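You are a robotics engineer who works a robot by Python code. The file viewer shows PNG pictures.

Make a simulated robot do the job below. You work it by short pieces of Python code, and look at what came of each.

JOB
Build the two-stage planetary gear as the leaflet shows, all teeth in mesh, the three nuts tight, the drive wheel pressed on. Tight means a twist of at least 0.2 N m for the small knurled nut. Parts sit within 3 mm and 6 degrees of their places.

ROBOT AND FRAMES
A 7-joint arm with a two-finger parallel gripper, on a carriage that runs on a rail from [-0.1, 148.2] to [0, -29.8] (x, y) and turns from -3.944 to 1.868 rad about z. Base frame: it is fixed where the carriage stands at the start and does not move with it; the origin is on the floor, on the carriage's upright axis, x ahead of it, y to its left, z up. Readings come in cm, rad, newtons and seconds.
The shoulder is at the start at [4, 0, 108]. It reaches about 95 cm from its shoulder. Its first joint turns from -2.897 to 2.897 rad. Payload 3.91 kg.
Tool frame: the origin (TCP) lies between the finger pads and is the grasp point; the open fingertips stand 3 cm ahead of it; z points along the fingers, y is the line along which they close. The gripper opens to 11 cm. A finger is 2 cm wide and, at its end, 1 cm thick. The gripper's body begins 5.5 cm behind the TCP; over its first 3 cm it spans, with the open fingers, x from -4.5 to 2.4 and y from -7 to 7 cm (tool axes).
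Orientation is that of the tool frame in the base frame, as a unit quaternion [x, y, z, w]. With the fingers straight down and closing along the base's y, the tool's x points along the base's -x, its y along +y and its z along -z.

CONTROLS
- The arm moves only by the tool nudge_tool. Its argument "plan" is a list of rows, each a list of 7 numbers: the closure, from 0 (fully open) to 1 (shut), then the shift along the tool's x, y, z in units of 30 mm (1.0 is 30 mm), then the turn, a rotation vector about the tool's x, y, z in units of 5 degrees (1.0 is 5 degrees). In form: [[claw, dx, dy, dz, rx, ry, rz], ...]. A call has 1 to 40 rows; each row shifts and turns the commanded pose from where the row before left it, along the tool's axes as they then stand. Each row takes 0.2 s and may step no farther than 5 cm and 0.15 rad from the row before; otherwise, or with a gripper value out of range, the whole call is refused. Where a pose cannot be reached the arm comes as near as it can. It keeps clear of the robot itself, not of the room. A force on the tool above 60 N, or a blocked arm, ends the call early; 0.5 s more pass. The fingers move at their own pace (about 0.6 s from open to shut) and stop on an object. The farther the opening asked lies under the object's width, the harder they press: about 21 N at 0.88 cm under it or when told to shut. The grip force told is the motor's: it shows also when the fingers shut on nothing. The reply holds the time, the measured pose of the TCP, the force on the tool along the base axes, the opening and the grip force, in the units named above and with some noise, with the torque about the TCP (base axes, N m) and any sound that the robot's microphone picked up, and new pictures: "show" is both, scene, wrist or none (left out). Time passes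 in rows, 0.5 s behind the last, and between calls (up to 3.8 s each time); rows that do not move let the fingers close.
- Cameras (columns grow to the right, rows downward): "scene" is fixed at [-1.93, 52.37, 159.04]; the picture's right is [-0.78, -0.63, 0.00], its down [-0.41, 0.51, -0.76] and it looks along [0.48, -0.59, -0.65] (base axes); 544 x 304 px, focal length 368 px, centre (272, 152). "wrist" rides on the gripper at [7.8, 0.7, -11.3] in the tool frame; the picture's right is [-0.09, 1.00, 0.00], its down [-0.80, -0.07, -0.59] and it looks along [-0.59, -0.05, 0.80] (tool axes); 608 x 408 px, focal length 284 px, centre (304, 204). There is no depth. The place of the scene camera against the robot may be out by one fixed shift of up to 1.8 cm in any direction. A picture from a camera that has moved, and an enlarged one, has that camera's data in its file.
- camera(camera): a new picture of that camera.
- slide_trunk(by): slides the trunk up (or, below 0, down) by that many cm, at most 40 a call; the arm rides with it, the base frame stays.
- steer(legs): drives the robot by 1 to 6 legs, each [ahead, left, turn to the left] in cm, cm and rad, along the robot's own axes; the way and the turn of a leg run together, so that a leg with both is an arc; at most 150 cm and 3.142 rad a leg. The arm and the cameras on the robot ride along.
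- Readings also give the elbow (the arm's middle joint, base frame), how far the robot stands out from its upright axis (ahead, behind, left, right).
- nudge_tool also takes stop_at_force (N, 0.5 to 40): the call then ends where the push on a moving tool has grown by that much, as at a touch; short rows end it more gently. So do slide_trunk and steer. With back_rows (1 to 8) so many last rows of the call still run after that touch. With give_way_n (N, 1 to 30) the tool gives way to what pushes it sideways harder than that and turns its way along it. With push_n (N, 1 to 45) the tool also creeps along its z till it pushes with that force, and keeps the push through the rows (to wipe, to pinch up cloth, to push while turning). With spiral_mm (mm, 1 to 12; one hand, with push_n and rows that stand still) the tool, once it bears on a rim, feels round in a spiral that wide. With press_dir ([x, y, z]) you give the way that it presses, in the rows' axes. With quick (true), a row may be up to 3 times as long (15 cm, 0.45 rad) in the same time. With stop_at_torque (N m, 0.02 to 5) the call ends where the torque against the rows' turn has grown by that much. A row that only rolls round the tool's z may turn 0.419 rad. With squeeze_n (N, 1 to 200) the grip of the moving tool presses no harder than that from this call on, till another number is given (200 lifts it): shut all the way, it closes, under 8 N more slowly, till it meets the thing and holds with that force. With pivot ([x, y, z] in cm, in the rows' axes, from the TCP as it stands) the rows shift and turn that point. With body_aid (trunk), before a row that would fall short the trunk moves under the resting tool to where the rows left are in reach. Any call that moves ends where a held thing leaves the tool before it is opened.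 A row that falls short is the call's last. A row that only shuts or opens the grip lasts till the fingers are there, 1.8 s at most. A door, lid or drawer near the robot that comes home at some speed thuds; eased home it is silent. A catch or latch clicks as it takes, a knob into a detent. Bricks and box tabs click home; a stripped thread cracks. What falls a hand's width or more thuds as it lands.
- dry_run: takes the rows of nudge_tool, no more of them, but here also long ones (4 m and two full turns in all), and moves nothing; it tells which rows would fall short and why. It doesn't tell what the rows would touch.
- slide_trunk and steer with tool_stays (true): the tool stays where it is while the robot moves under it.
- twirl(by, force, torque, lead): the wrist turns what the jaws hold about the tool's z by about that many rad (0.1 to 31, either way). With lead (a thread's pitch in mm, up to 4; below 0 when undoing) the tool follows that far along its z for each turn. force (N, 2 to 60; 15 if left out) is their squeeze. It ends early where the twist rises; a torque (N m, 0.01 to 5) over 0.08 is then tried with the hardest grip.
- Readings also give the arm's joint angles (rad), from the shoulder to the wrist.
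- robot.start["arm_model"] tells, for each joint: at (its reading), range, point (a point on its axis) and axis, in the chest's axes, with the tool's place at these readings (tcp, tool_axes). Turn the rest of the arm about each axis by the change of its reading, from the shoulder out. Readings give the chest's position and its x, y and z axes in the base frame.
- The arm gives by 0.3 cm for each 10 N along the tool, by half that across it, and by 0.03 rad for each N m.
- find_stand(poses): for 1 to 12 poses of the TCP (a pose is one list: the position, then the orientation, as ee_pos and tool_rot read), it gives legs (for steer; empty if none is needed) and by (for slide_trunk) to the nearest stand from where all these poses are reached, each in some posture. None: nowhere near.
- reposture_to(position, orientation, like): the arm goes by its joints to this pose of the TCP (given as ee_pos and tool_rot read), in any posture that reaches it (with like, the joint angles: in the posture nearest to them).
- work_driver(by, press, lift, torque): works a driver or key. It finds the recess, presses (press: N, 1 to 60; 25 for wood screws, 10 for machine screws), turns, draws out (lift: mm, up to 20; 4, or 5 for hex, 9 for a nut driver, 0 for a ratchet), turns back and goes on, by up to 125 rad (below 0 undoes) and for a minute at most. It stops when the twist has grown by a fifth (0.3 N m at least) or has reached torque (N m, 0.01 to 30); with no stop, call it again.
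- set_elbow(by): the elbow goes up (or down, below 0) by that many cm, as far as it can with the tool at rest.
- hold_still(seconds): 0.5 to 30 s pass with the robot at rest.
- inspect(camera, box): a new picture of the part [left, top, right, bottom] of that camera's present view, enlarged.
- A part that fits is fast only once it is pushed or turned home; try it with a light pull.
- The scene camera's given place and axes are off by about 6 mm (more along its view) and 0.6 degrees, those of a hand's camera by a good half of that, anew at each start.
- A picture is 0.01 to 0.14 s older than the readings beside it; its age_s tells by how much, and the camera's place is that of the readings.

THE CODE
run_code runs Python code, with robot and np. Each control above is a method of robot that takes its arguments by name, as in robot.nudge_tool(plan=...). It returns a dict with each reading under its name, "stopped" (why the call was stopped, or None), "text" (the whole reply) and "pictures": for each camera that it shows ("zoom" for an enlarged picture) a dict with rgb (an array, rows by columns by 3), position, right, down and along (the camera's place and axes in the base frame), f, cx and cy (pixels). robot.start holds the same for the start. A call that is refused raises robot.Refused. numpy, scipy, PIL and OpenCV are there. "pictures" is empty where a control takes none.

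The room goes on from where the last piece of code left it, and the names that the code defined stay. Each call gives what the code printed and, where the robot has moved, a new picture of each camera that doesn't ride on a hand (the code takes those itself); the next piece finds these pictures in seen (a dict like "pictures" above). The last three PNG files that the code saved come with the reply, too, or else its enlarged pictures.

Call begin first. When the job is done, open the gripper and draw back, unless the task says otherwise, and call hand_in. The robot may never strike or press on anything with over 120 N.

Request:
begin()

```text
The code runs in /workdir/runs/start0.
t: 0.0
ee_pos: [29.43, -43.57, 120.74]
tool_rot: [0.001, 1.0, 0.0, 0.001]
ft_force: [-0.4, -1.0, 0.3]
moment: [0.01, 0.0, -0.02]
finger_gap: 11.01
gripper_force: 0.1
joint angles: [1.077, 0.283, 0.044, 1.452, -0.012, 1.405, -1.033]
elbow: [10.74, -12.39, 143.28]
trunk travel left (down, up): [-52.5, 6.5]
robot x, y, heading: [-0.16, 0.06, 0.002]
stands out: [34.7, 20.9, 169.2, 50.9]
chest position: [0.05, -0.04, 107.96]
chest axes: [[1.0, 0.0, 0.0], [0.0, 1.0, 0.0], [0.0, 0.0, 1.0]]
at 0 s; pictures: scene
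```

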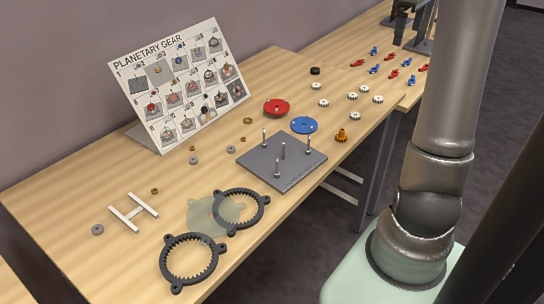

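```python
import json
for k,v in robot.start.items():
    if k!='pictures': print(k, v)
for k,v in robot.start['pictures'].items():
    print(k,{a:b for a,b in v.items() if a!='rgb'})
r=robot.inspect(camera='scene', box=[100,10,260,160])
r=robot.inspect(camera='scene', box=[230,40,440,200])
r=robot.inspect(camera='scene', box=[80,130,290,300])
print(r['text'])
```

```text
stopped None
text t: 0.0
ee_pos: [29.43, -43.57, 120.74]
tool_rot: [0.001, 1.0, 0.0, 0.001]
ft_force: [-0.4, -1.0, 0.3]
moment: [0.01, 0.0, -0.02]
finger_gap: 11.01
gripper_force: 0.1
joint angles: [1.077, 0.283, 0.044, 1.452, -0.012, 1.405, -1.033]
elbow: [10.74, -12.39, 143.28]
trunk travel left (down, up): [-52.5, 6.5]
robot x, y, heading: [-0.16, 0.06, 0.002]
stands out: [34.7, 20.9, 169.2, 50.9]
chest position: [0.05, -0.04, 107.96]
chest axes: [[1.0, 0.0, 0.0], [0.0, 1.0, 0.0], [0.0, 0.0, 1.0]]
t 0.0
ee_pos [29.43, -43.57, 120.74]
tool_rot [0.001, 1.0, 0.0, 0.001]
ft_force [-0.4, -1.0, 0.3]
moment [0.01, 0.0, -0.02]
finger_gap 11.01
gripper_force 0.1
joint angles [1.077, 0.283, 0.044, 1.452, -0.012, 1.405, -1.033]
elbow [10.74, -12.39, 143.28]
trunk travel left (down, up) [-52.5, 6.5]
robot x, y, heading [-0.16, 0.06, 0.002]
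stands out [34.7, 20.9, 169.2, 50.9]
chest position [0.05, -0.04, 107.96]
chest axes [[1.0, 0.0, 0.0], [0.0, 1.0, 0.0], [0.0, 0.0, 1.0]]
arm_model {'at': [1.07617, 0.28362, 0.04294, 1.45264, -0.01204, 1.40569, -1.03289], 'range': [[-2.86234, 2.86234], [-1.46608, 2.05949], [-2.56563, 2.56563], [0.03491, 2.56563], [-2.86234, 2.86234], [-2.00713, 2.00713], [-3.00197, 3.00197]], 'point': [[4.0, 0.0, -16.0], [4.0, 0.0, 0.0], [5.51, -2.81, 10.94], [10.91, -12.47, 35.43], [17.01, -22.79, 37.26], [29.38, -43.52, 33.24], [29.38, -43.52, 26.24]], 'axis': [[0.0, 0.0, -1.0], [0.8802, 0.4747, 0.0], [0.1328, -0.2462, 0.9601], [0.8598, 0.5105, 0.012], [0.5053, -0.8471, -0.1644], [0.8588, 0.5123, 0.0001], [0.0001, 0.0, -1.0]], 'slides': [False, False, False, False, False, False, False], 'tcp': [29.38, -43.52, 12.74], 'tool_axes': [[-1.0, 0.0001, -0.0001], [0.0001, 1.0, 0.0], [0.0001, 0.0, -1.0]]}
scene {'position': array([ -1.93,  52.37, 159.04]), 'right': array([-0.7777, -0.6286,  0.    ]), 'down': array([-0.4107,  0.5081, -0.757 ]), 'along': array([ 0.4759, -0.5887, -0.6534]), 'f': 368.5, 'cx': 272.0, 'cy': 152.0, 'age_s': 0.028}
wrist {'position': array([ 21.52, -42.76, 132.07]), 'right': array([0.0883, 0.9961, 0.    ]), 'down': array([ 0.801 , -0.071 ,  0.5944]), 'along': array([ 0.5921, -0.0525, -0.8042]), 'f': 283.8, 'cx': 304.0, 'cy': 204.0, 'age_s': 0.036}
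1.79 times; it has an f, cx and cy of its own
at 0 s; pictures: 002_zoom.png, 003_zoom.png, 004_zoom.png
```

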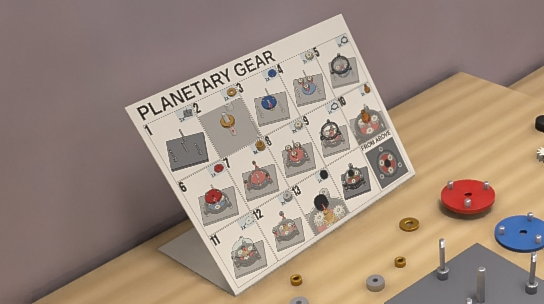

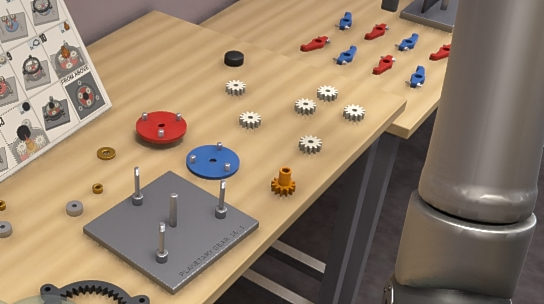

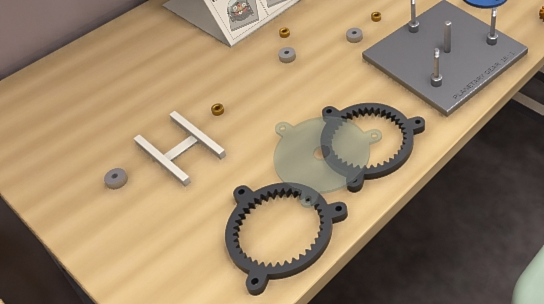

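```python
r=robot.camera(camera='wrist')
print(r['text'])
from PIL import Image
import cv2
from scipy.spatial.transform import Rotation as Rot
def save(p,name,s=1):
    im=Image.fromarray(p['rgb'] if isinstance(p,dict) else p)
    if s!=1: im=im.resize((int(im.width*s),int(im.height*s)),Image.LANCZOS)
    im.save(name)
save(r['pictures']['wrist'],'w.png',2)
print({a:b for a,b in r['pictures']['wrist'].items() if a!='rgb'})
```

```text
taken
{'position': array([ 21.52, -42.76, 132.07]), 'right': array([0.0883, 0.9961, 0.    ]), 'down': array([ 0.801 , -0.071 ,  0.5944]), 'along': array([ 0.5921, -0.0525, -0.8042]), 'f': 283.8, 'cx': 304.0, 'cy': 204.0, 'age_s': 0.036}
at 0 s; pictures: w.png
```

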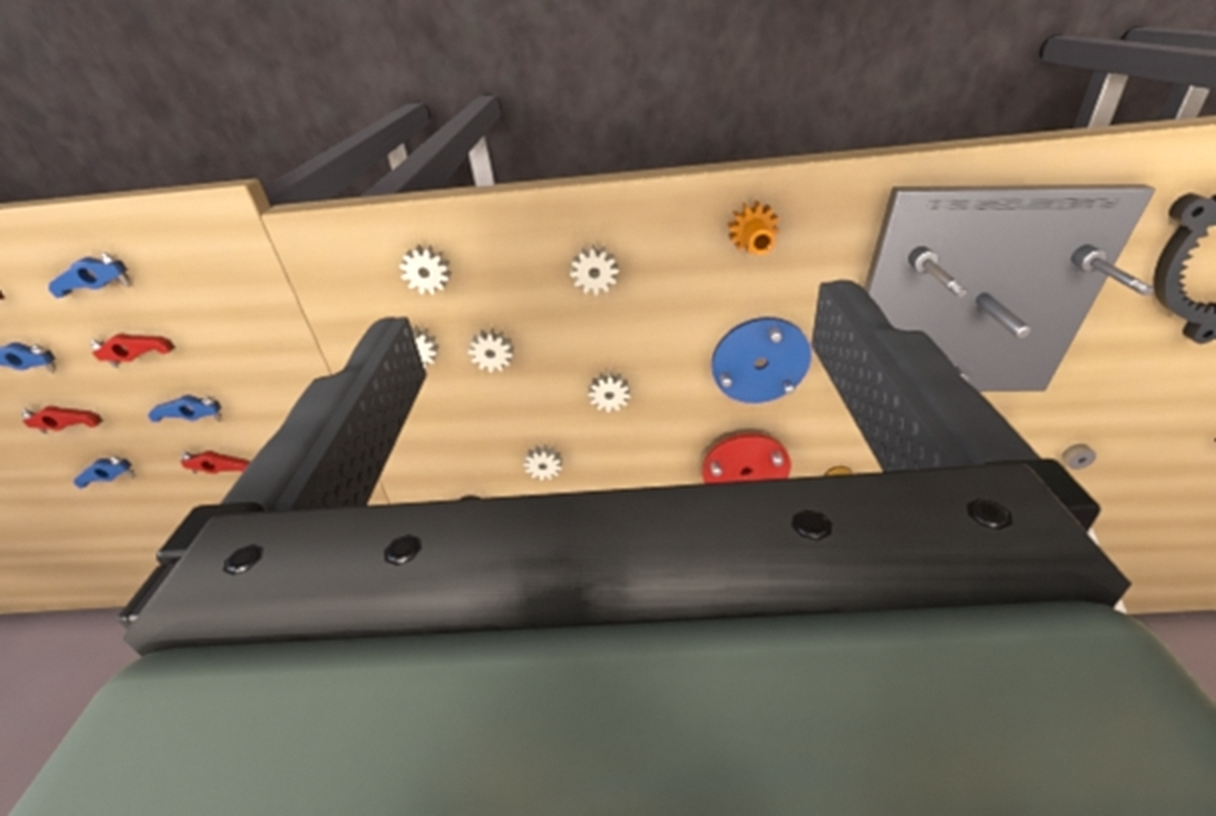

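```python
W0=r['pictures']['wrist']; S0=robot.start['pictures']['scene']
def ray(p,u,v):
    d=np.array(p['along'])+(u-p['cx'])/p['f']*np.array(p['right'])+(v-p['cy'])/p['f']*np.array(p['down'])
    return np.array(p['position'],float), d/np.linalg.norm(d)
def onz(p,u,v,z):
    o,d=ray(p,u,v); return o+d*(z-o[2])/d[2]
def proj(p,X):
    X=np.asarray(X,float)-np.array(p['position'])
    z=X@np.array(p['along'])
    return np.stack([p['cx']+p['f']*(X@np.array(p['right']))/z, p['cy']+p['f']*(X@np.array(p['down']))/z],-1)
def tri(obs):
    A=np.zeros((3,3));b=np.zeros(3)
    for p,u,v in obs:
        o,d=ray(p,u,v);M=np.eye(3)-np.outer(d,d);A+=M;b+=M@o
    X=np.linalg.solve(A,b)
    return X,[np.round(proj(p,X)-[u,v],1) for p,u,v in obs]
for n,a,b in [('blue',(304,124.5),(380,181)),('red',(276.5,106),(373,236)),('g',(355,115.5),(297,136)),('g2',(378,99),(212,136)),('corner',(327,157),(447,93))]:
    print(n,tri([(S0,*a),(W0,*b)]))
for b in ([105,40,190,100],[170,12,255,72],[120,95,205,155]):
    z=robot.inspect(camera='scene',box=b)
```

```text
blue (array([ 51.51689564, -30.83613609,  86.02731792]), [array([0.4, 0.5]), array([0.1, 1.1])])
red (array([ 64.04370553, -31.80359191,  87.6721214 ]), [array([0.1, 0.3]), array([0. , 0.4])])
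g (array([ 40.8403649 , -45.64874223,  86.38029231]), [array([0.2, 0.2]), array([0.1, 0.6])])
g2 (array([ 39.53362531, -60.06206482,  86.36586099]), [array([0.1, 0.1]), array([0.1, 0.4])])
corner (array([ 36.31705397, -21.54751429,  86.32001498]), [array([1.4, 1. ]), array([0.3, 3.4])])
at 0 s; pictures: 006_zoom.png, 007_zoom.png, 008_zoom.png
```

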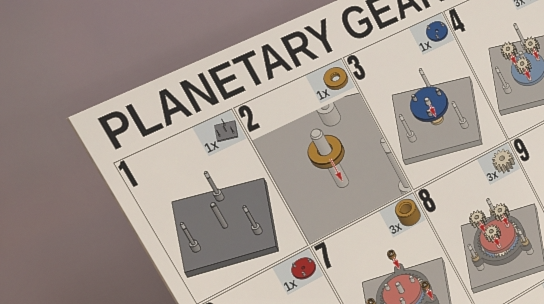

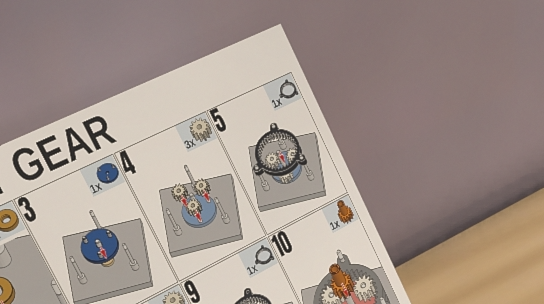

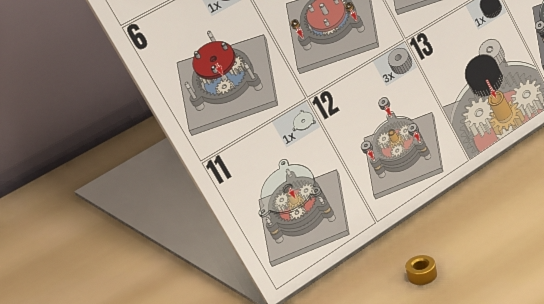

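```python
pts=dict(leafL=(163,155),leafR=(251,95),base=(282,161),washer=(247,120.5),sp1=(243,139),sp2=(192,148.5),sp3=(154.5,191),nut1=(231,150),nut2=(193.5,161),nut3=(97.5,230),H=(133,212),ring1=(238,208),ring2=(189,259),cover=(213,216),wheel=(315,71),sun=(341,137))
for k,(u,v) in pts.items(): print(k,np.round(onz(S0,u,v,85.8),1))
class St: pass
S=St(); S.last=robot.start; S.claw=0.0
def upd(r):
    if 'ee_pos' in r: S.last=r
    return r
def pose():
    return np.array(S.last['ee_pos'],float), Rot.from_quat(S.last['tool_rot'])
RD=Rot.from_quat([0,1,0,0])
def Rz(deg): return Rot.from_euler('z',deg,degrees=True)
def down(yaw=0,tilt=0):
    # yaw about base z; tilt about tool y (deg)
    return Rz(yaw)*RD*Rot.from_euler('y',tilt,degrees=True)
def rows_to(p0,R0,p1,R1,claw,step=3.0,astep=0.12,nmin=1):
    p0=np.array(p0,float);p1=np.array(p1,float)
    rv=(R0.inv()*R1).as_rotvec()
    n=max(nmin,int(np.ceil(np.linalg.norm(p1-p0)/step-1e-9)),int(np.ceil(np.linalg.norm(rv)/astep-1e-9)))
    rows=[];R=R0
    for i in range(n):
        d=R.inv().apply((p1-p0)/n)
        rows.append([float(claw)]+list(map(float,d/3.0))+list(map(float,np.degrees(rv/n)/5)))
        R=R*Rot.from_rotvec(rv/n)
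    return rows
def brief(r):
    p=np.array(r['ee_pos']);R=Rot.from_quat(r['tool_rot'])
    e=(R*RD.inv()).as_euler('xyz',degrees=True)
    print('t',r['t'],'pos',p,'rpy',np.round(e,1),'F',r['ft_force'],'M',r['moment'],'gap',r['finger_gap'],'gf',r['gripper_force'],'stop:',r['stopped'])
    known=('t:','ee_pos','tool_rot','ft_force','moment','finger_gap','gripper_force','joint angles','elbow','trunk travel','robot x','stands out','chest ')
    ex=[l for l in r['text'].split('\n') if not l.startswith(known)]
    if ex: print('   ',' | '.join(ex))
print(robot.dry_run(plan=rows_to(*pose(),[55,-10,118],down(0,0),0))['text'])
print(down(0,20).as_matrix())
```

```text
leafL [76.1  8.1 85.8]
leafR [ 77.8 -33.9  85.8]
base [ 46.6 -12.3  85.8]
washer [ 68.2 -21.   85.8]
sp1 [ 62.5 -12.7  85.8]
sp2 [71.6  0.6 85.8]
sp3 [66.  19.  85.8]
nut1 [61.8 -6.5 85.8]
nut2 [66.9  4.1 85.8]
nut3 [66.2 35.9 85.8]
H [64.3 27.  85.8]
ring1 [44.3  9.1 85.8]
ring2 [42.7 27.2 85.8]
cover [47.4 15.1 85.8]
wheel [ 69.6 -64.   85.8]
sun [ 38.9 -33.2  85.8]
every row is in reach
[[-0.93969262  0.         -0.34202014]
 [ 0.          1.          0.        ]
 [ 0.34202014  0.         -0.93969262]]
at 0 s; pictures: scene
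```

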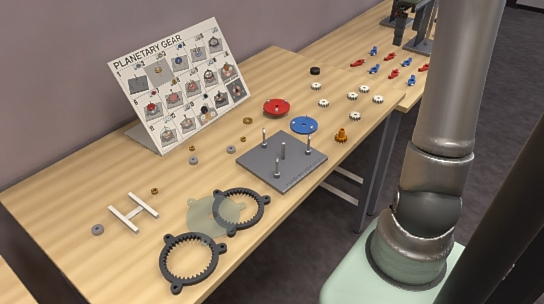

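```python
def nudge(plan,q=False,**kw):
    r=upd(robot.nudge_tool(plan=plan,**kw))
    S.claw=plan[-1][0]
    if not q: brief(r)
    return r
def goto(p,R=None,claw=None,step=3.0,astep=0.12,q=False,**kw):
    p0,R0=pose()
    if R is None: R=R0
    if claw is None: claw=S.claw
    rows=rows_to(p0,R0,p,R,claw,step,astep)
    while rows:
        r=nudge(rows[:40],q=q,**kw); rows=rows[40:]
        if r['stopped']: 
            if q: brief(r)
            break
    return r
def wrist(name=None,s=2):
    p=robot.camera(camera='wrist')['pictures']['wrist']
    if name: save(p,name,s)
    return p
def zoom(box,cam='wrist'):
    return robot.inspect(camera=cam,box=[int(round(x)) for x in box])['pictures']['zoom']
print(robot.dry_run(plan=rows_to(*pose(),[65,-13,113],down(0,-45),0))['text'])
r=goto([65,-13,113],down(0,-45))
print(r['text'])
p=wrist()
save(p['rgb'][::-1,::-1].copy(),'w.png',2)
```

```text
every row is in reach
t 3.7 pos [ 64.93 -12.84 113.03] rpy [  0.4 -44.9  -0.4] F [0.7, -0.5, -0.3] M [0.04, 0.0, 0.04] gap 11.01 gf 0.1 stop: None
    joints allow a turn about the tool's z of: [4.189, -3.665]
t: 3.7
ee_pos: [64.93, -12.84, 113.03]
tool_rot: [0.002, 0.924, 0.002, 0.382]
ft_force: [0.7, -0.5, -0.3]
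moment: [0.04, 0.0, 0.04]
finger_gap: 11.01
gripper_force: 0.1
joint angles: [0.531, 0.332, 0.316, 1.798, 0.332, 0.279, -0.552]
elbow: [18.14, -6.94, 142.72]
joints allow a turn about the tool's z of: [4.189, -3.665]
trunk travel left (down, up): [-52.5, 6.5]
robot x, y, heading: [-0.16, 0.06, 0.002]
stands out: [67.8, 20.9, 169.2, 50.9]
chest position: [0.03, -0.05, 107.96]
chest axes: [[1.0, 0.0, 0.0002], [0.0, 1.0, 0.0001], [-0.0002, -0.0001, 1.0]]
at 4 s; pictures: scene, w.png
```

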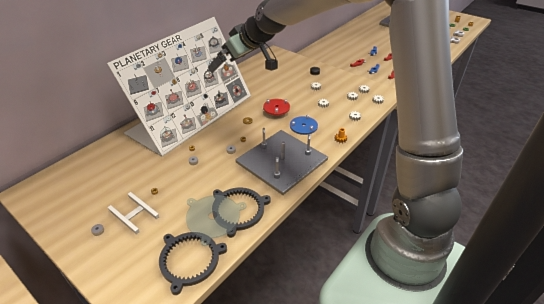

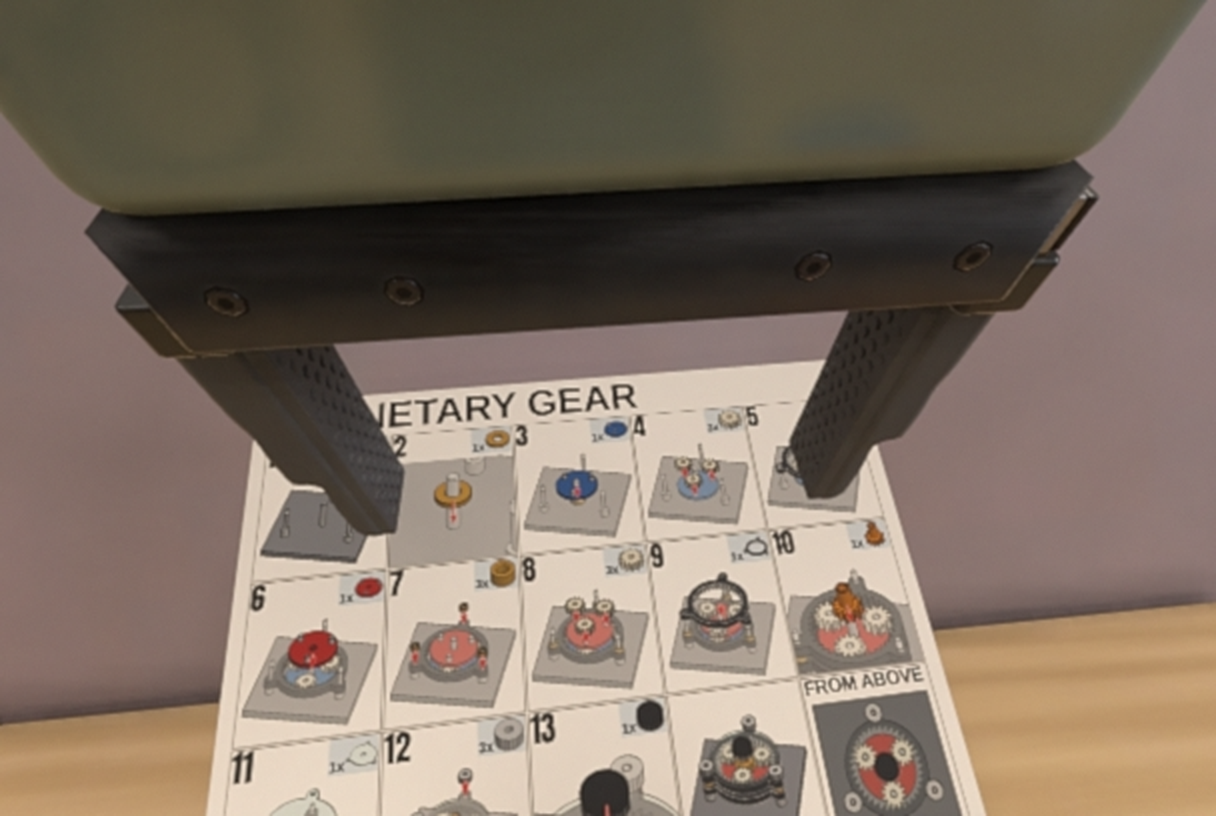

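```python
r=goto([65,-13,108],down(0,-38))
p=wrist()
save(p['rgb'][::-1,::-1].copy(),'w.png',2)
def zflip(box,name,s=2):
    # box in flipped picture coords
    l,t,rr,b=box
    z=zoom([608-rr,408-b,608-l,408-t]); save(z['rgb'][::-1,::-1].copy(),name,s); return z
```

```text
t 4.6 pos [ 64.92 -13.06 107.83] rpy [ -0.2 -38.3   0.6] F [0.8, 0.4, -0.2] M [0.04, -0.01, -0.03] gap 11.01 gf 0.1 stop: None
    joints allow a turn about the tool's z of: [4.189, -3.665]
at 5 s; pictures: scene, w.png
```

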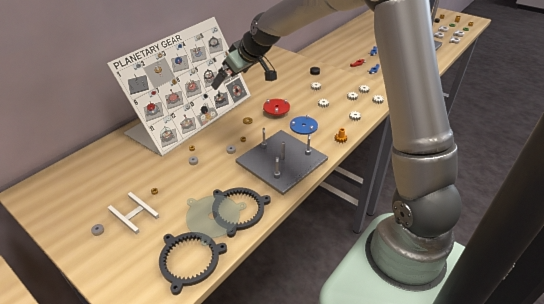

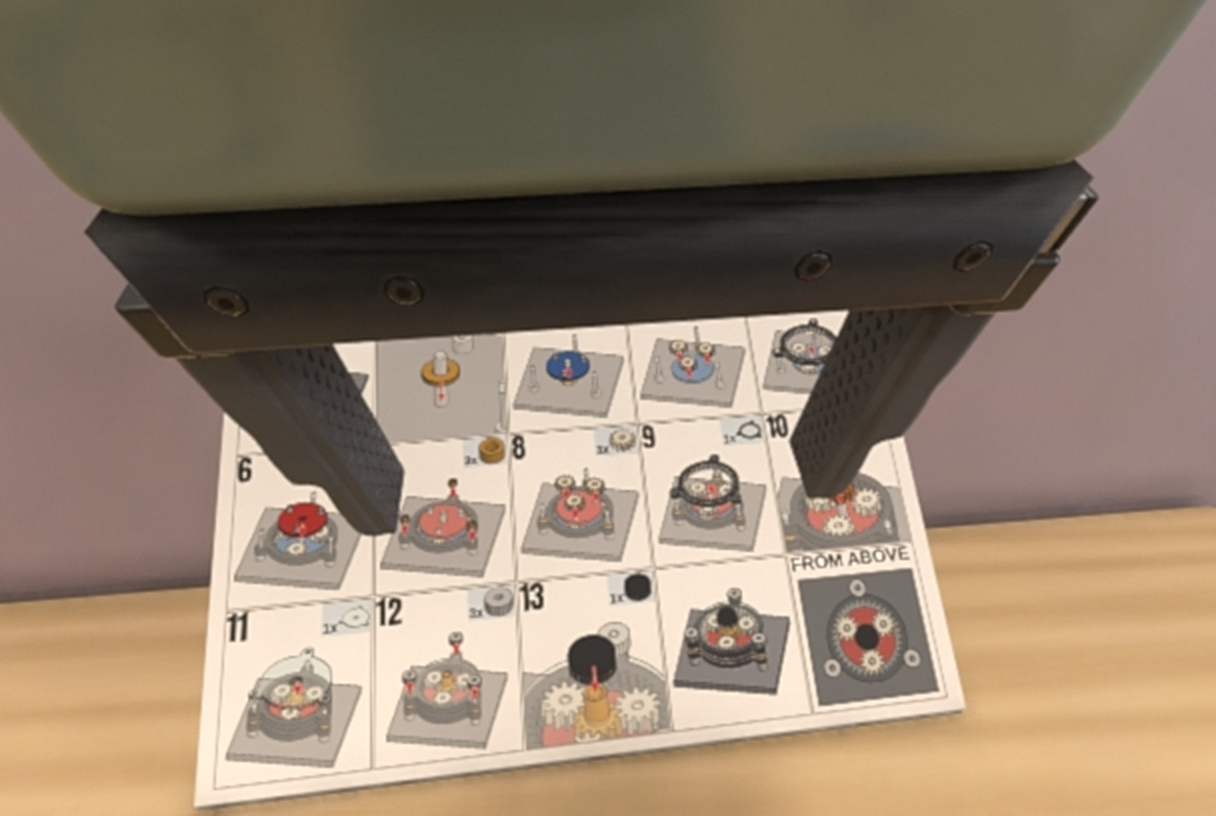

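```python
zflip([105,285,265,395],'a.png'); zflip([255,275,405,385],'b.png'); zflip([335,265,485,365],'c.png')
```

```text
at 5 s; pictures: a.png, b.png, c.png
```

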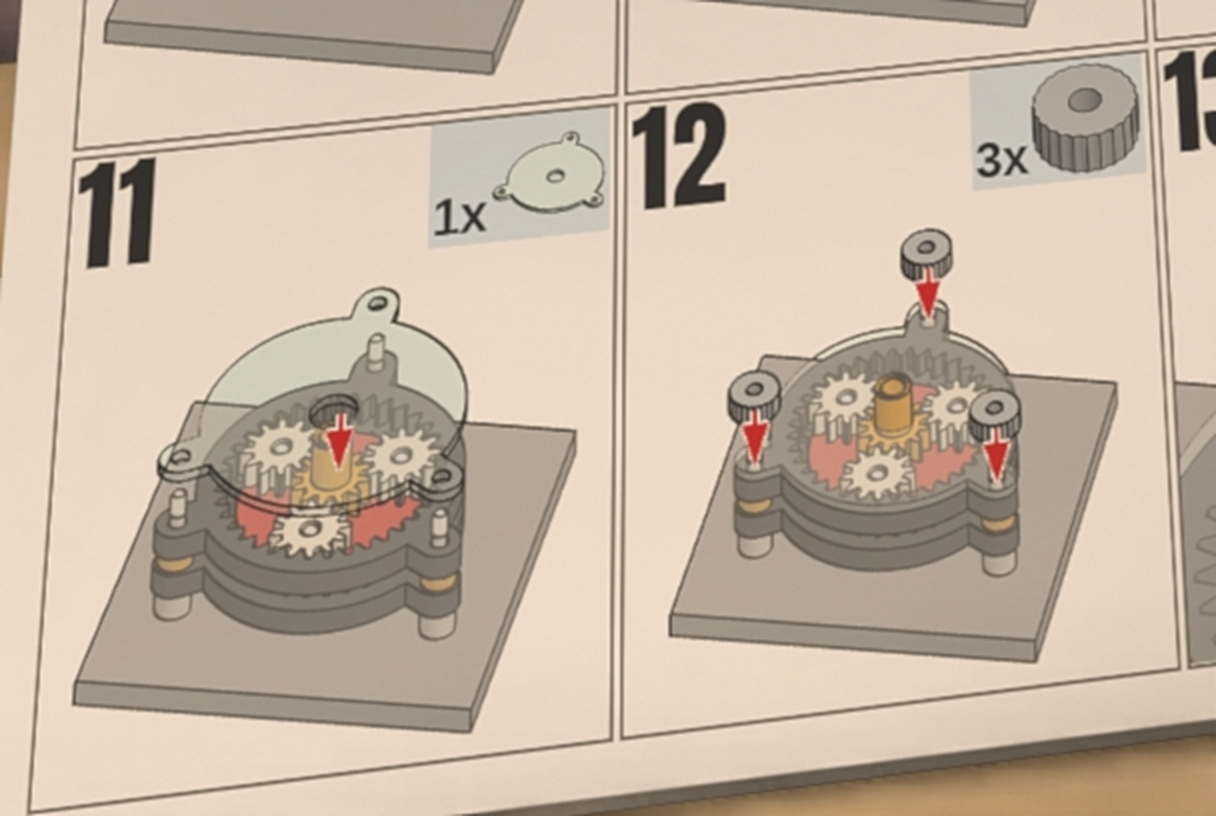

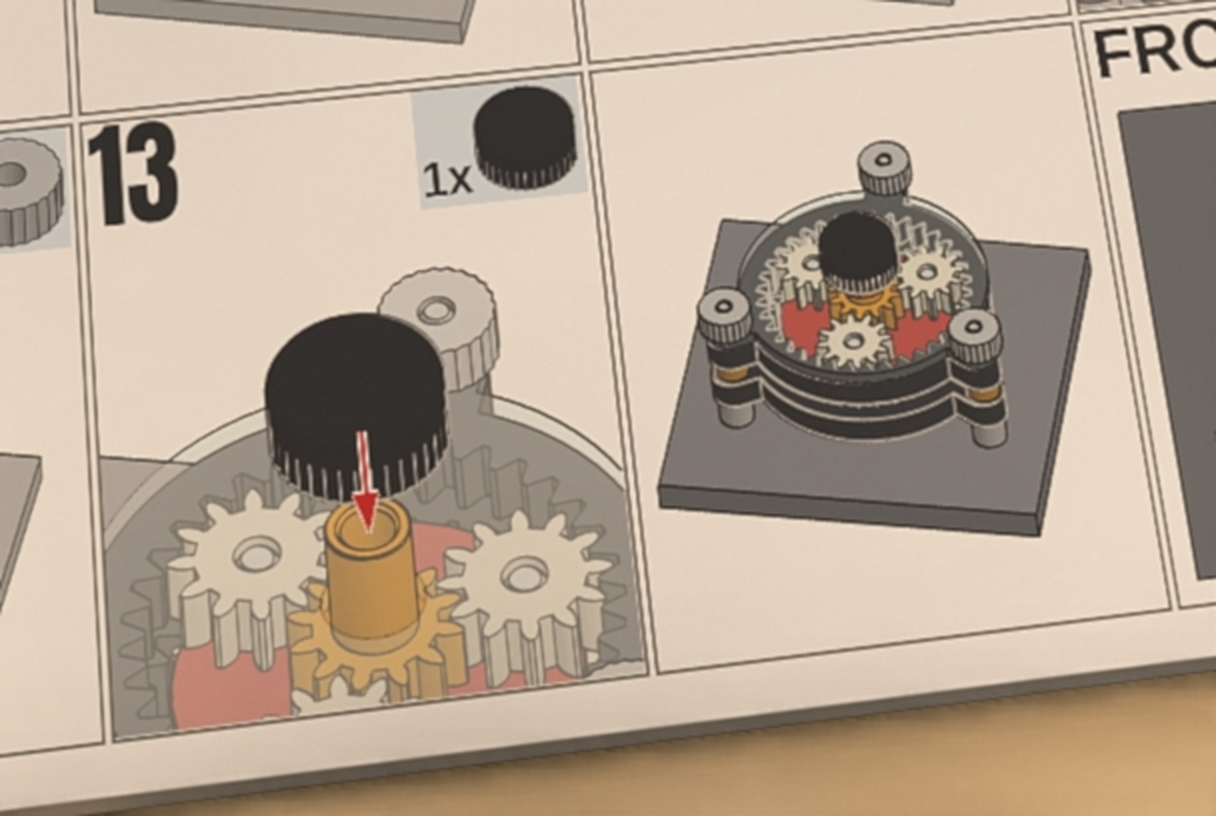

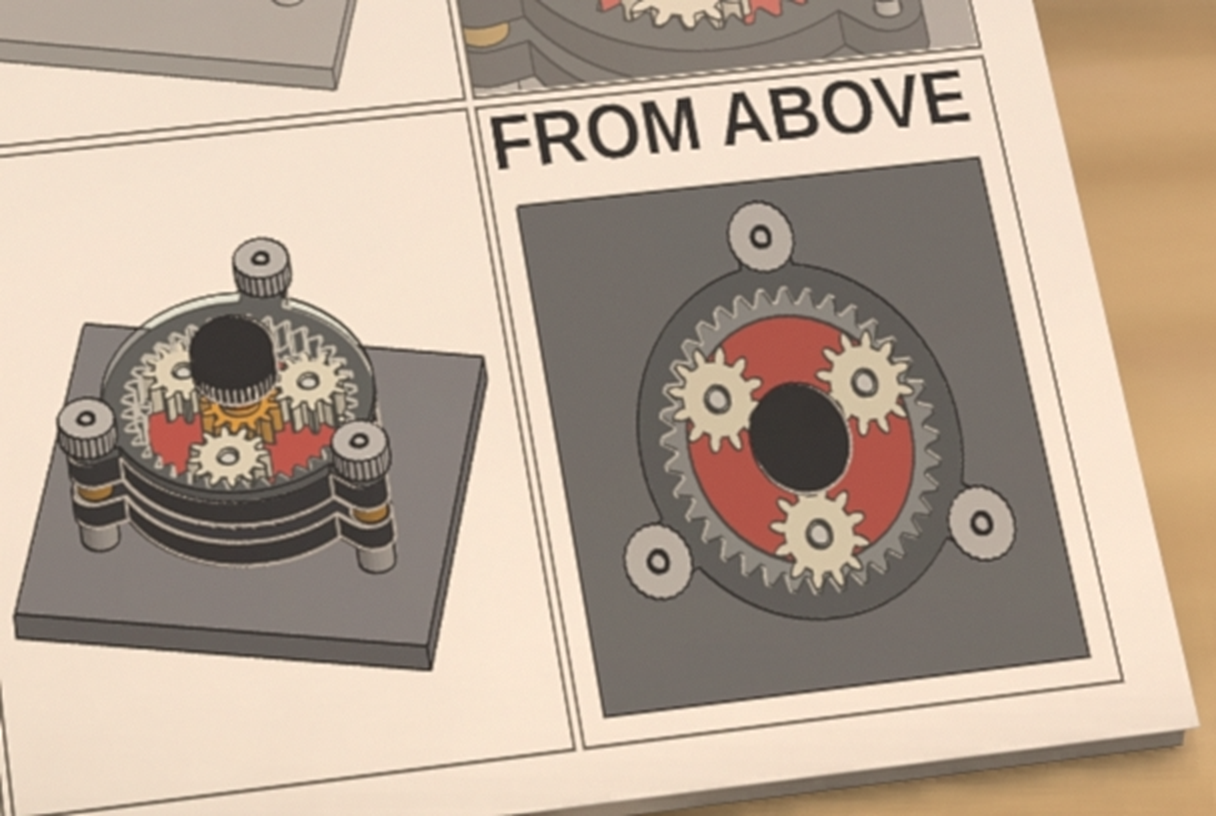

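```python
zflip([110,210,260,310],'a.png'); zflip([250,200,400,300],'b.png'); zflip([250,140,420,230],'c.png')
```

```text
at 5 s; pictures: a.png, b.png, c.png
```

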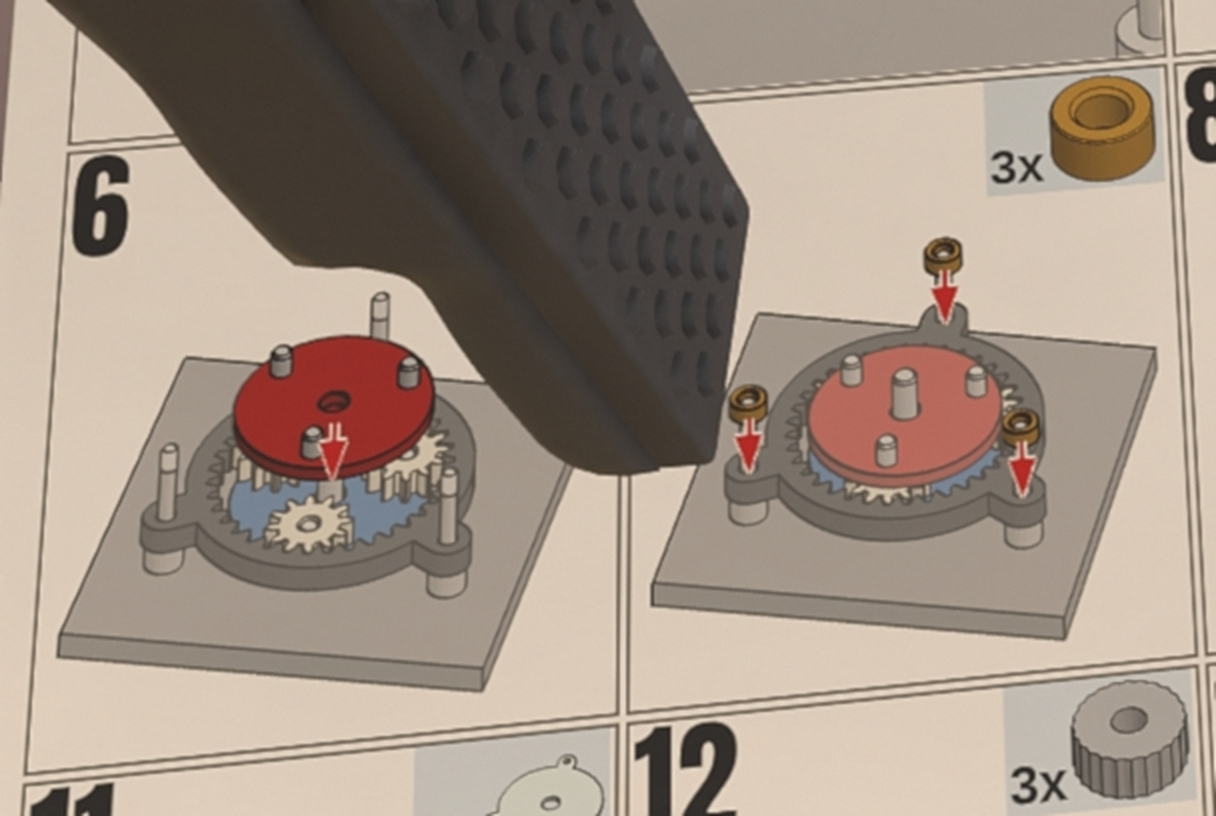

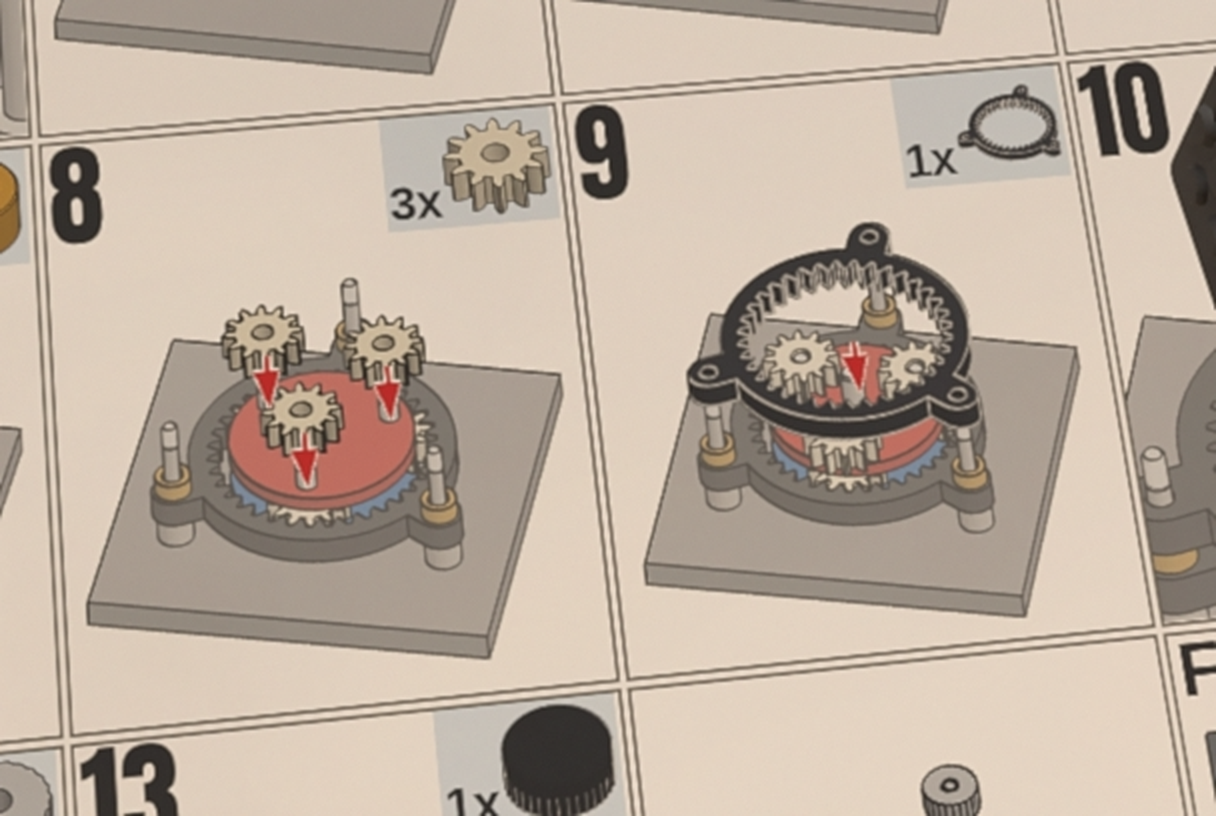

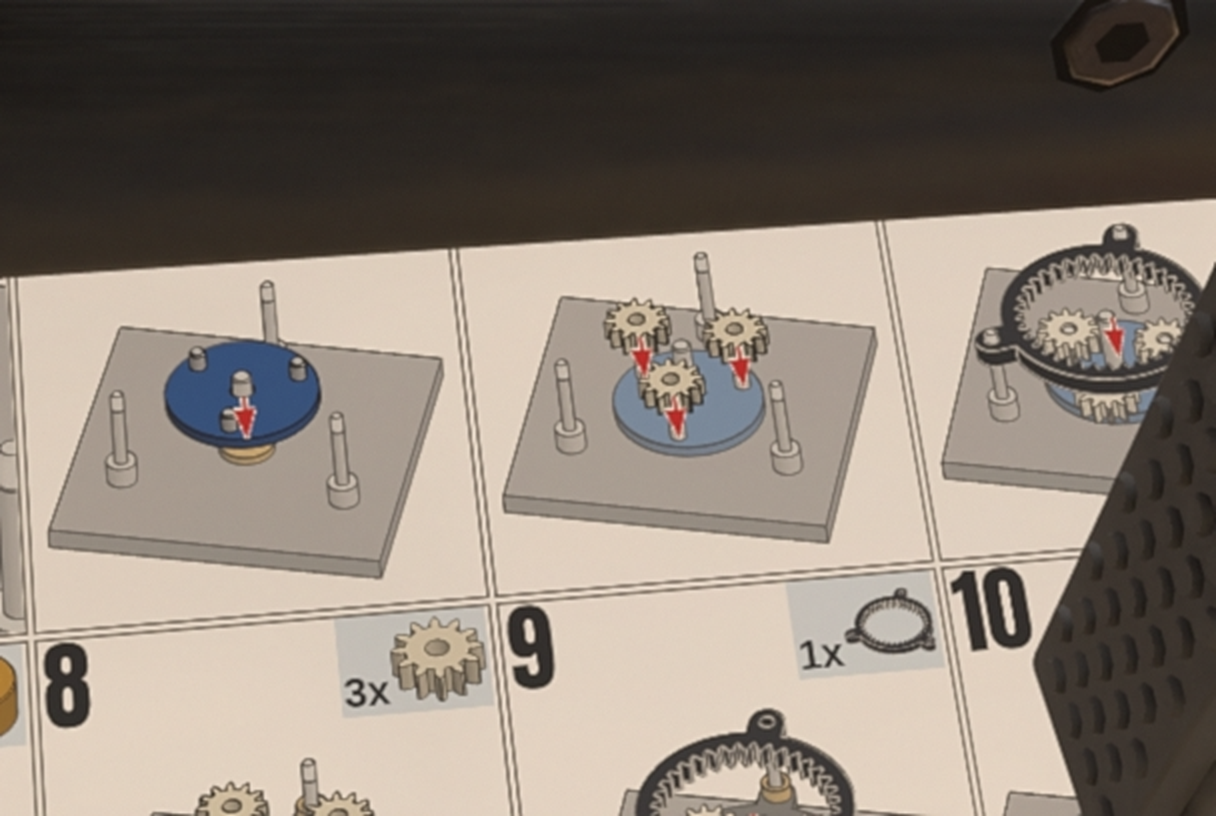

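```python
r=goto([50,-13,112],down(0,0))
r=goto([45,16,105],down(0,0))
print(r['text'])
p=wrist()
save(p['rgb'][::-1,::-1].copy(),'w.png',2)
z=zoom([150,170,280,300],'scene'); save(z,'s.png',2)
```

```text
t 6.1 pos [ 50.21 -13.1  112.17] rpy [-0.2 -0.1 -0.1] F [0.4, 0.3, 0.1] M [0.01, 0.0, 0.05] gap 11.01 gf 0.0 stop: None
    joints allow a turn about the tool's z of: [4.189, -3.665]
t 8.8 pos [ 44.92  16.13 104.95] rpy [-0.   0.5 -0.2] F [-0.5, -0.8, 0.2] M [0.03, 0.04, -0.04] gap 11.01 gf 0.0 stop: None
    joints allow a turn about the tool's z of: [2.618, -4.363]
t: 8.8
ee_pos: [44.92, 16.13, 104.95]
tool_rot: [0.002, 1.0, 0.0, -0.004]
ft_force: [-0.5, -0.8, 0.2]
moment: [0.03, 0.04, -0.04]
finger_gap: 11.01
gripper_force: 0.0
joint angles: [-0.159, 0.251, 0.25, 1.965, -0.073, 0.939, 0.447]
elbow: [16.77, 3.0, 143.95]
joints allow a turn about the tool's z of: [2.618, -4.363]
trunk travel left (down, up): [-52.5, 6.5]
robot x, y, heading: [-0.16, 0.06, 0.002]
stands out: [50.6, 20.9, 169.2, 50.9]
chest position: [0.04, -0.06, 107.96]
chest axes: [[1.0, 0.0, 0.0001], [0.0, 1.0, 0.0002], [-0.0001, -0.0002, 1.0]]
at 9 s; pictures: scene, w.png, s.png
```

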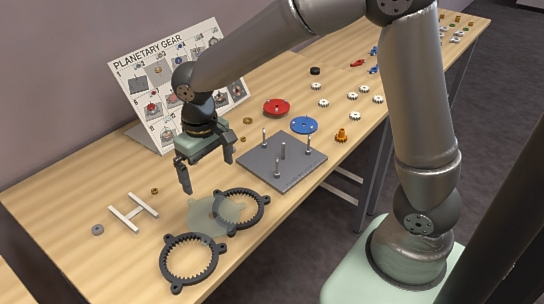

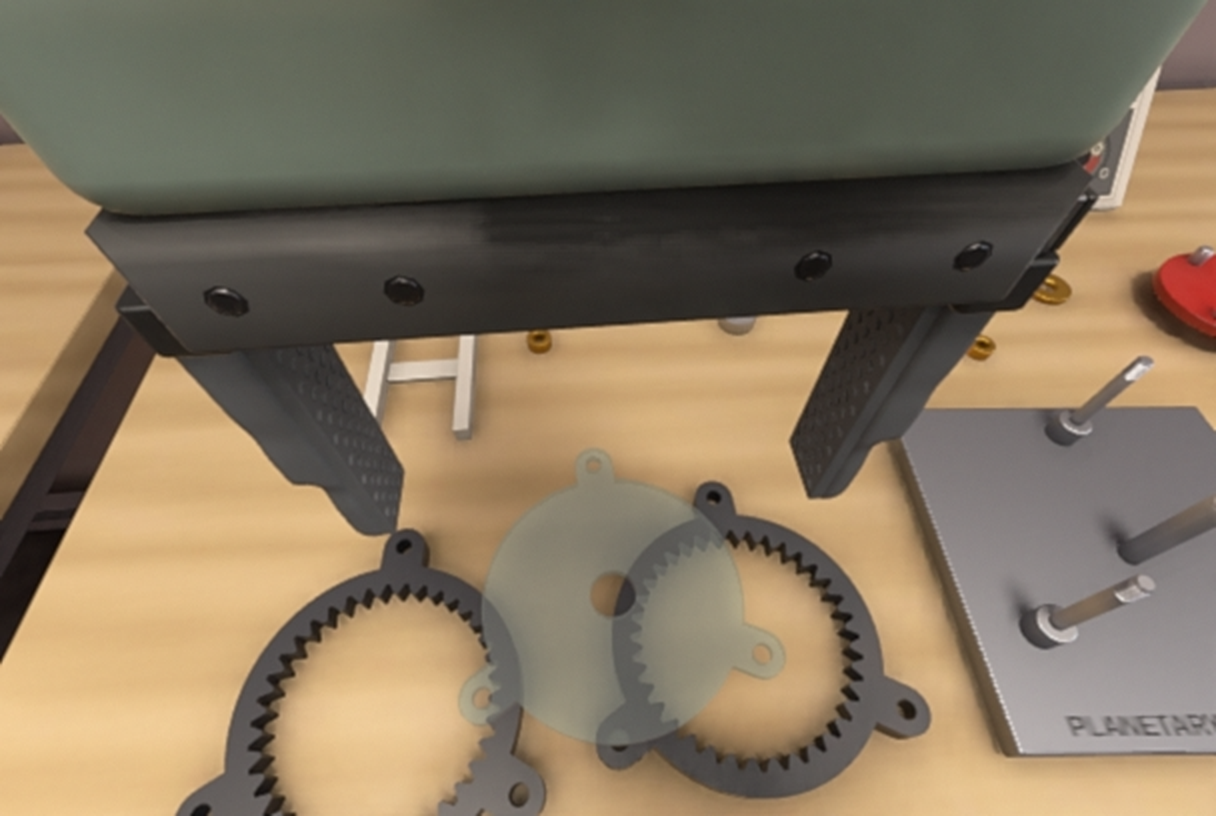

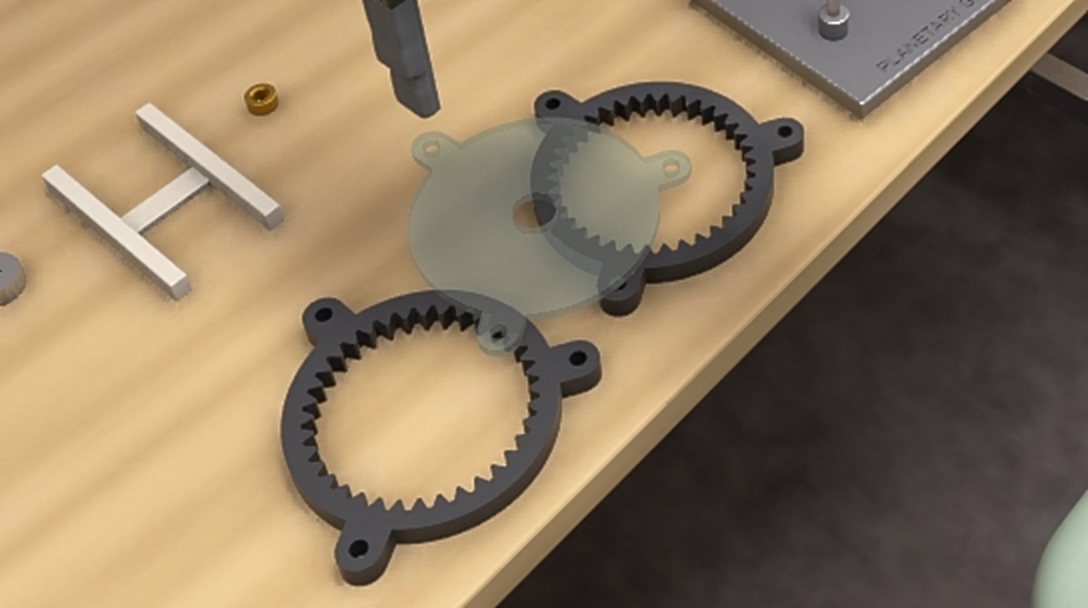

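```python
for i in range(6):
    r=upd(robot.hold_still(seconds=0.5))
    p=wrist()
    print(r['t'],r['ee_pos'],r['tool_rot'],r['joint angles'],r['ft_force'],p['position'],p['along'],p['right'])
z=zoom([250,60,350,127]); print({a:b for a,b in z.items() if a!='rgb'},z['rgb'].shape)
print(r.keys())
```

```text
9.3 [44.95, 16.13, 104.97] [0.002, 1.0, 0.001, -0.004] [-0.157, 0.251, 0.25, 1.965, -0.072, 0.939, 0.445] [-0.3, -0.7, 0.2] [ 37.02  16.77 116.37] [ 0.5868 -0.0533 -0.808 ] [ 9.00e-02  9.96e-01 -3.00e-04]
9.8 [44.85, 16.12, 105.06] [0.002, 1.0, 0.001, -0.004] [-0.157, 0.253, 0.25, 1.963, -0.072, 0.939, 0.445] [-0.5, -0.7, -0.6] [ 37.02  16.83 116.35] [ 0.5867 -0.0523 -0.8081] [0.0906 0.9959 0.0013]
10.3 [44.85, 16.12, 105.06] [0.002, 1.0, 0.001, -0.004] [-0.157, 0.253, 0.25, 1.963, -0.072, 0.939, 0.445] [0.8, 0.3, 0.6] [ 37.01  16.83 116.35] [ 0.5867 -0.0523 -0.8081] [0.0905 0.9959 0.0013]
10.8 [44.85, 16.12, 105.06] [0.002, 1.0, 0.001, -0.004] [-0.157, 0.253, 0.25, 1.963, -0.072, 0.939, 0.445] [-0.4, 0.2, 0.4] [ 37.01  16.83 116.35] [ 0.5868 -0.0523 -0.8081] [0.0905 0.9959 0.0013]
11.3 [44.85, 16.12, 105.06] [0.002, 1.0, 0.001, -0.004] [-0.157, 0.253, 0.25, 1.963, -0.072, 0.939, 0.445] [-0.7, 0.6, -0.3] [ 37.01  16.83 116.35] [ 0.5867 -0.0523 -0.8081] [0.0905 0.9959 0.0013]
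11.8 [44.85, 16.12, 105.06] [0.002, 1.0, 0.001, -0.004] [-0.157, 0.253, 0.25, 1.963, -0.072, 0.939, 0.445] [-0.5, -0.1, -0.4] [ 37.01  16.83 116.35] [ 0.5867 -0.0523 -0.8081] [0.0905 0.9959 0.0013]
{'position': array([ 37.01,  16.83, 116.35]), 'right': array([0.0905, 0.9959, 0.0013]), 'down': array([ 0.8047, -0.074 ,  0.5891]), 'along': array([ 0.5867, -0.0523, -0.8081]), 'f': 1725.3, 'cx': 328.3, 'cy': 875.8, 'age_s': 0.051} (408, 608, 3)
dict_keys(['stopped', 'text', 't', 'ee_pos', 'tool_rot', 'ft_force', 'mean force', 'moment', 'finger_gap', 'gripper_force', 'joint angles', 'elbow', 'trunk travel left (down, up)', 'robot x, y, heading', 'stands out', 'chest position', 'chest axes', 'pictures'])
at 12 s; pictures: scene, 041_zoom.png
```

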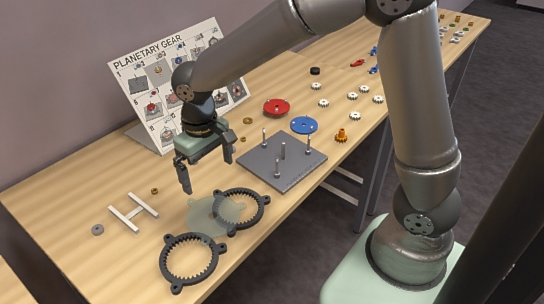

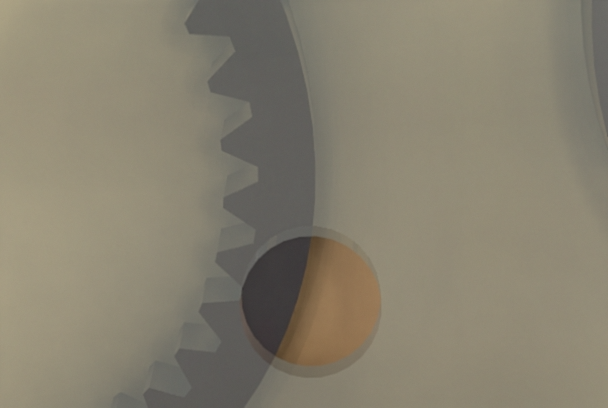

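```python
# hand-eye correction, in camera axes (right, down, along)
S.dR=np.zeros(3); S.dt=np.zeros(3); S.fs=1.0
def corr(p,dR=None,dt=None,fs=None):
    dR=S.dR if dR is None else dR; dt=S.dt if dt is None else dt; fs=S.fs if fs is None else fs
    q=dict(p.get('raw',p)); raw=dict(q)
    M=np.stack([q['right'],q['down'],q['along']],1); M=Rot.from_matrix(M).as_matrix()
    q['position']=np.array(q['position'])+M@dt
    M=M@Rot.from_rotvec(dR).as_matrix()
    q['right'],q['down'],q['along']=M[:,0],M[:,1],M[:,2]; q['f']=q['f']*fs
    q['raw']=raw
    return q
WINFO=dict(cx=304.,cy=204.)
def cam():
    p=wrist(); p['ee']=pose(); p['q']=S.last['joint angles']; return corr(p)
def look(X,hw,base=None,hz=0.0):
    base=base or cam()
    X=np.array(X,float)
    P=np.array([X+[a*hw,b*hw,c*hz] for a in(-1,1) for b in(-1,1) for c in (0,1)])
    uv=proj(base,P); l,t=uv.min(0); r_,b_=uv.max(0)
    cx,cy=(l+r_)/2,(t+b_)/2
    w=max(r_-l,(b_-t)*608/408,60); h=w*408/608
    w=min(w,608);h=min(h,408)
    l=np.clip(cx-w/2,0,608-w); t=np.clip(cy-h/2,0,408-h)
    z=zoom([l,t,l+w,t+h]); z['ee']=pose(); z['q']=S.last['joint angles']
    return corr(z)
PIXOFF=0.5
def rect(p,c,hw,n=800,hwy=None):
    # top view, x up, y to the left; c=(x,y,z)
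    res=2*hw/n
    i,j=np.mgrid[0:n,0:n]
    X=np.stack([c[0]+hw-(i+.5)*res,c[1]+hw-(j+.5)*res,np.full((n,n),c[2])],-1)
    uv=(proj(p,X)-PIXOFF).astype(np.float32)
    return cv2.remap(p['rgb'],uv[...,0],uv[...,1],cv2.INTER_CUBIC)
def grid(im,c,hw,step=1.0,marks=(),circles=()):
    im=im.copy(); n=im.shape[0]; k=n/(2*hw)
    for x in np.arange(np.ceil((c[0]-hw)/step)*step,c[0]+hw,step):
        i=int(round((c[0]+hw-x)*k-.5)); cv2.putText(im,'%g'%round(x,2),(2,i+4),0,0.45,(255,0,255),1,cv2.LINE_AA)
        for y in np.arange(np.ceil((c[1]-hw)/step)*step,c[1]+hw,step):
            j=int(round((c[1]+hw-y)*k-.5)); cv2.drawMarker(im,(j,i),(0,255,255),cv2.MARKER_CROSS,5,1)
    for y in np.arange(np.ceil((c[1]-hw)/step)*step,c[1]+hw,step):
        j=int(round((c[1]+hw-y)*k-.5)); cv2.putText(im,'%g'%round(y,2),(j-12,12),0,0.45,(255,0,255),1,cv2.LINE_AA)
    for m in marks:
        cv2.drawMarker(im,(int(round((c[1]+hw-m[1])*k-.5)),int(round((c[0]+hw-m[0])*k-.5))),(0,255,0),cv2.MARKER_CROSS,12,1)
    for m in circles:
        cv2.circle(im,(int(round(((c[1]+hw-m[1])*k-.5)*16)),int(round(((c[0]+hw-m[0])*k-.5)*16))),int(round(m[2]*k*16)),(0,255,0),1,cv2.LINE_AA,4)
    return im
def top(p,c,hw,name=None,n=800,step=1.0,**kw):
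    im=grid(rect(p,c,hw,n),c,hw,step,**kw)
    if name: save(im,name)
    return im
def flip(p,name,s=2): save(p['rgb'][::-1,::-1].copy(),name,s)
pC1=look([46,15,86.5],8); top(pC1,[46,15,86.7],9,'a.png',n=1000)
r=goto([44,-12.3,104],down(0,0))
pB1=look([46.6,-12.3,86.5],9); flip(pB1,'b.png'); top(pB1,[46.6,-12.3,86.5],10,'c.png',n=1000)
```

```text
t 14.3 pos [ 44.17 -12.2  104.05] rpy [-0.2  0.2 -0. ] F [-0.7, 0.2, -0.7] M [-0.02, 0.01, 0.01] gap 11.01 gf 0.1 stop: None
    joints allow a turn about the tool's z of: [3.491, -2.793]
at 14 s; pictures: scene, a.png, b.png, c.png
```

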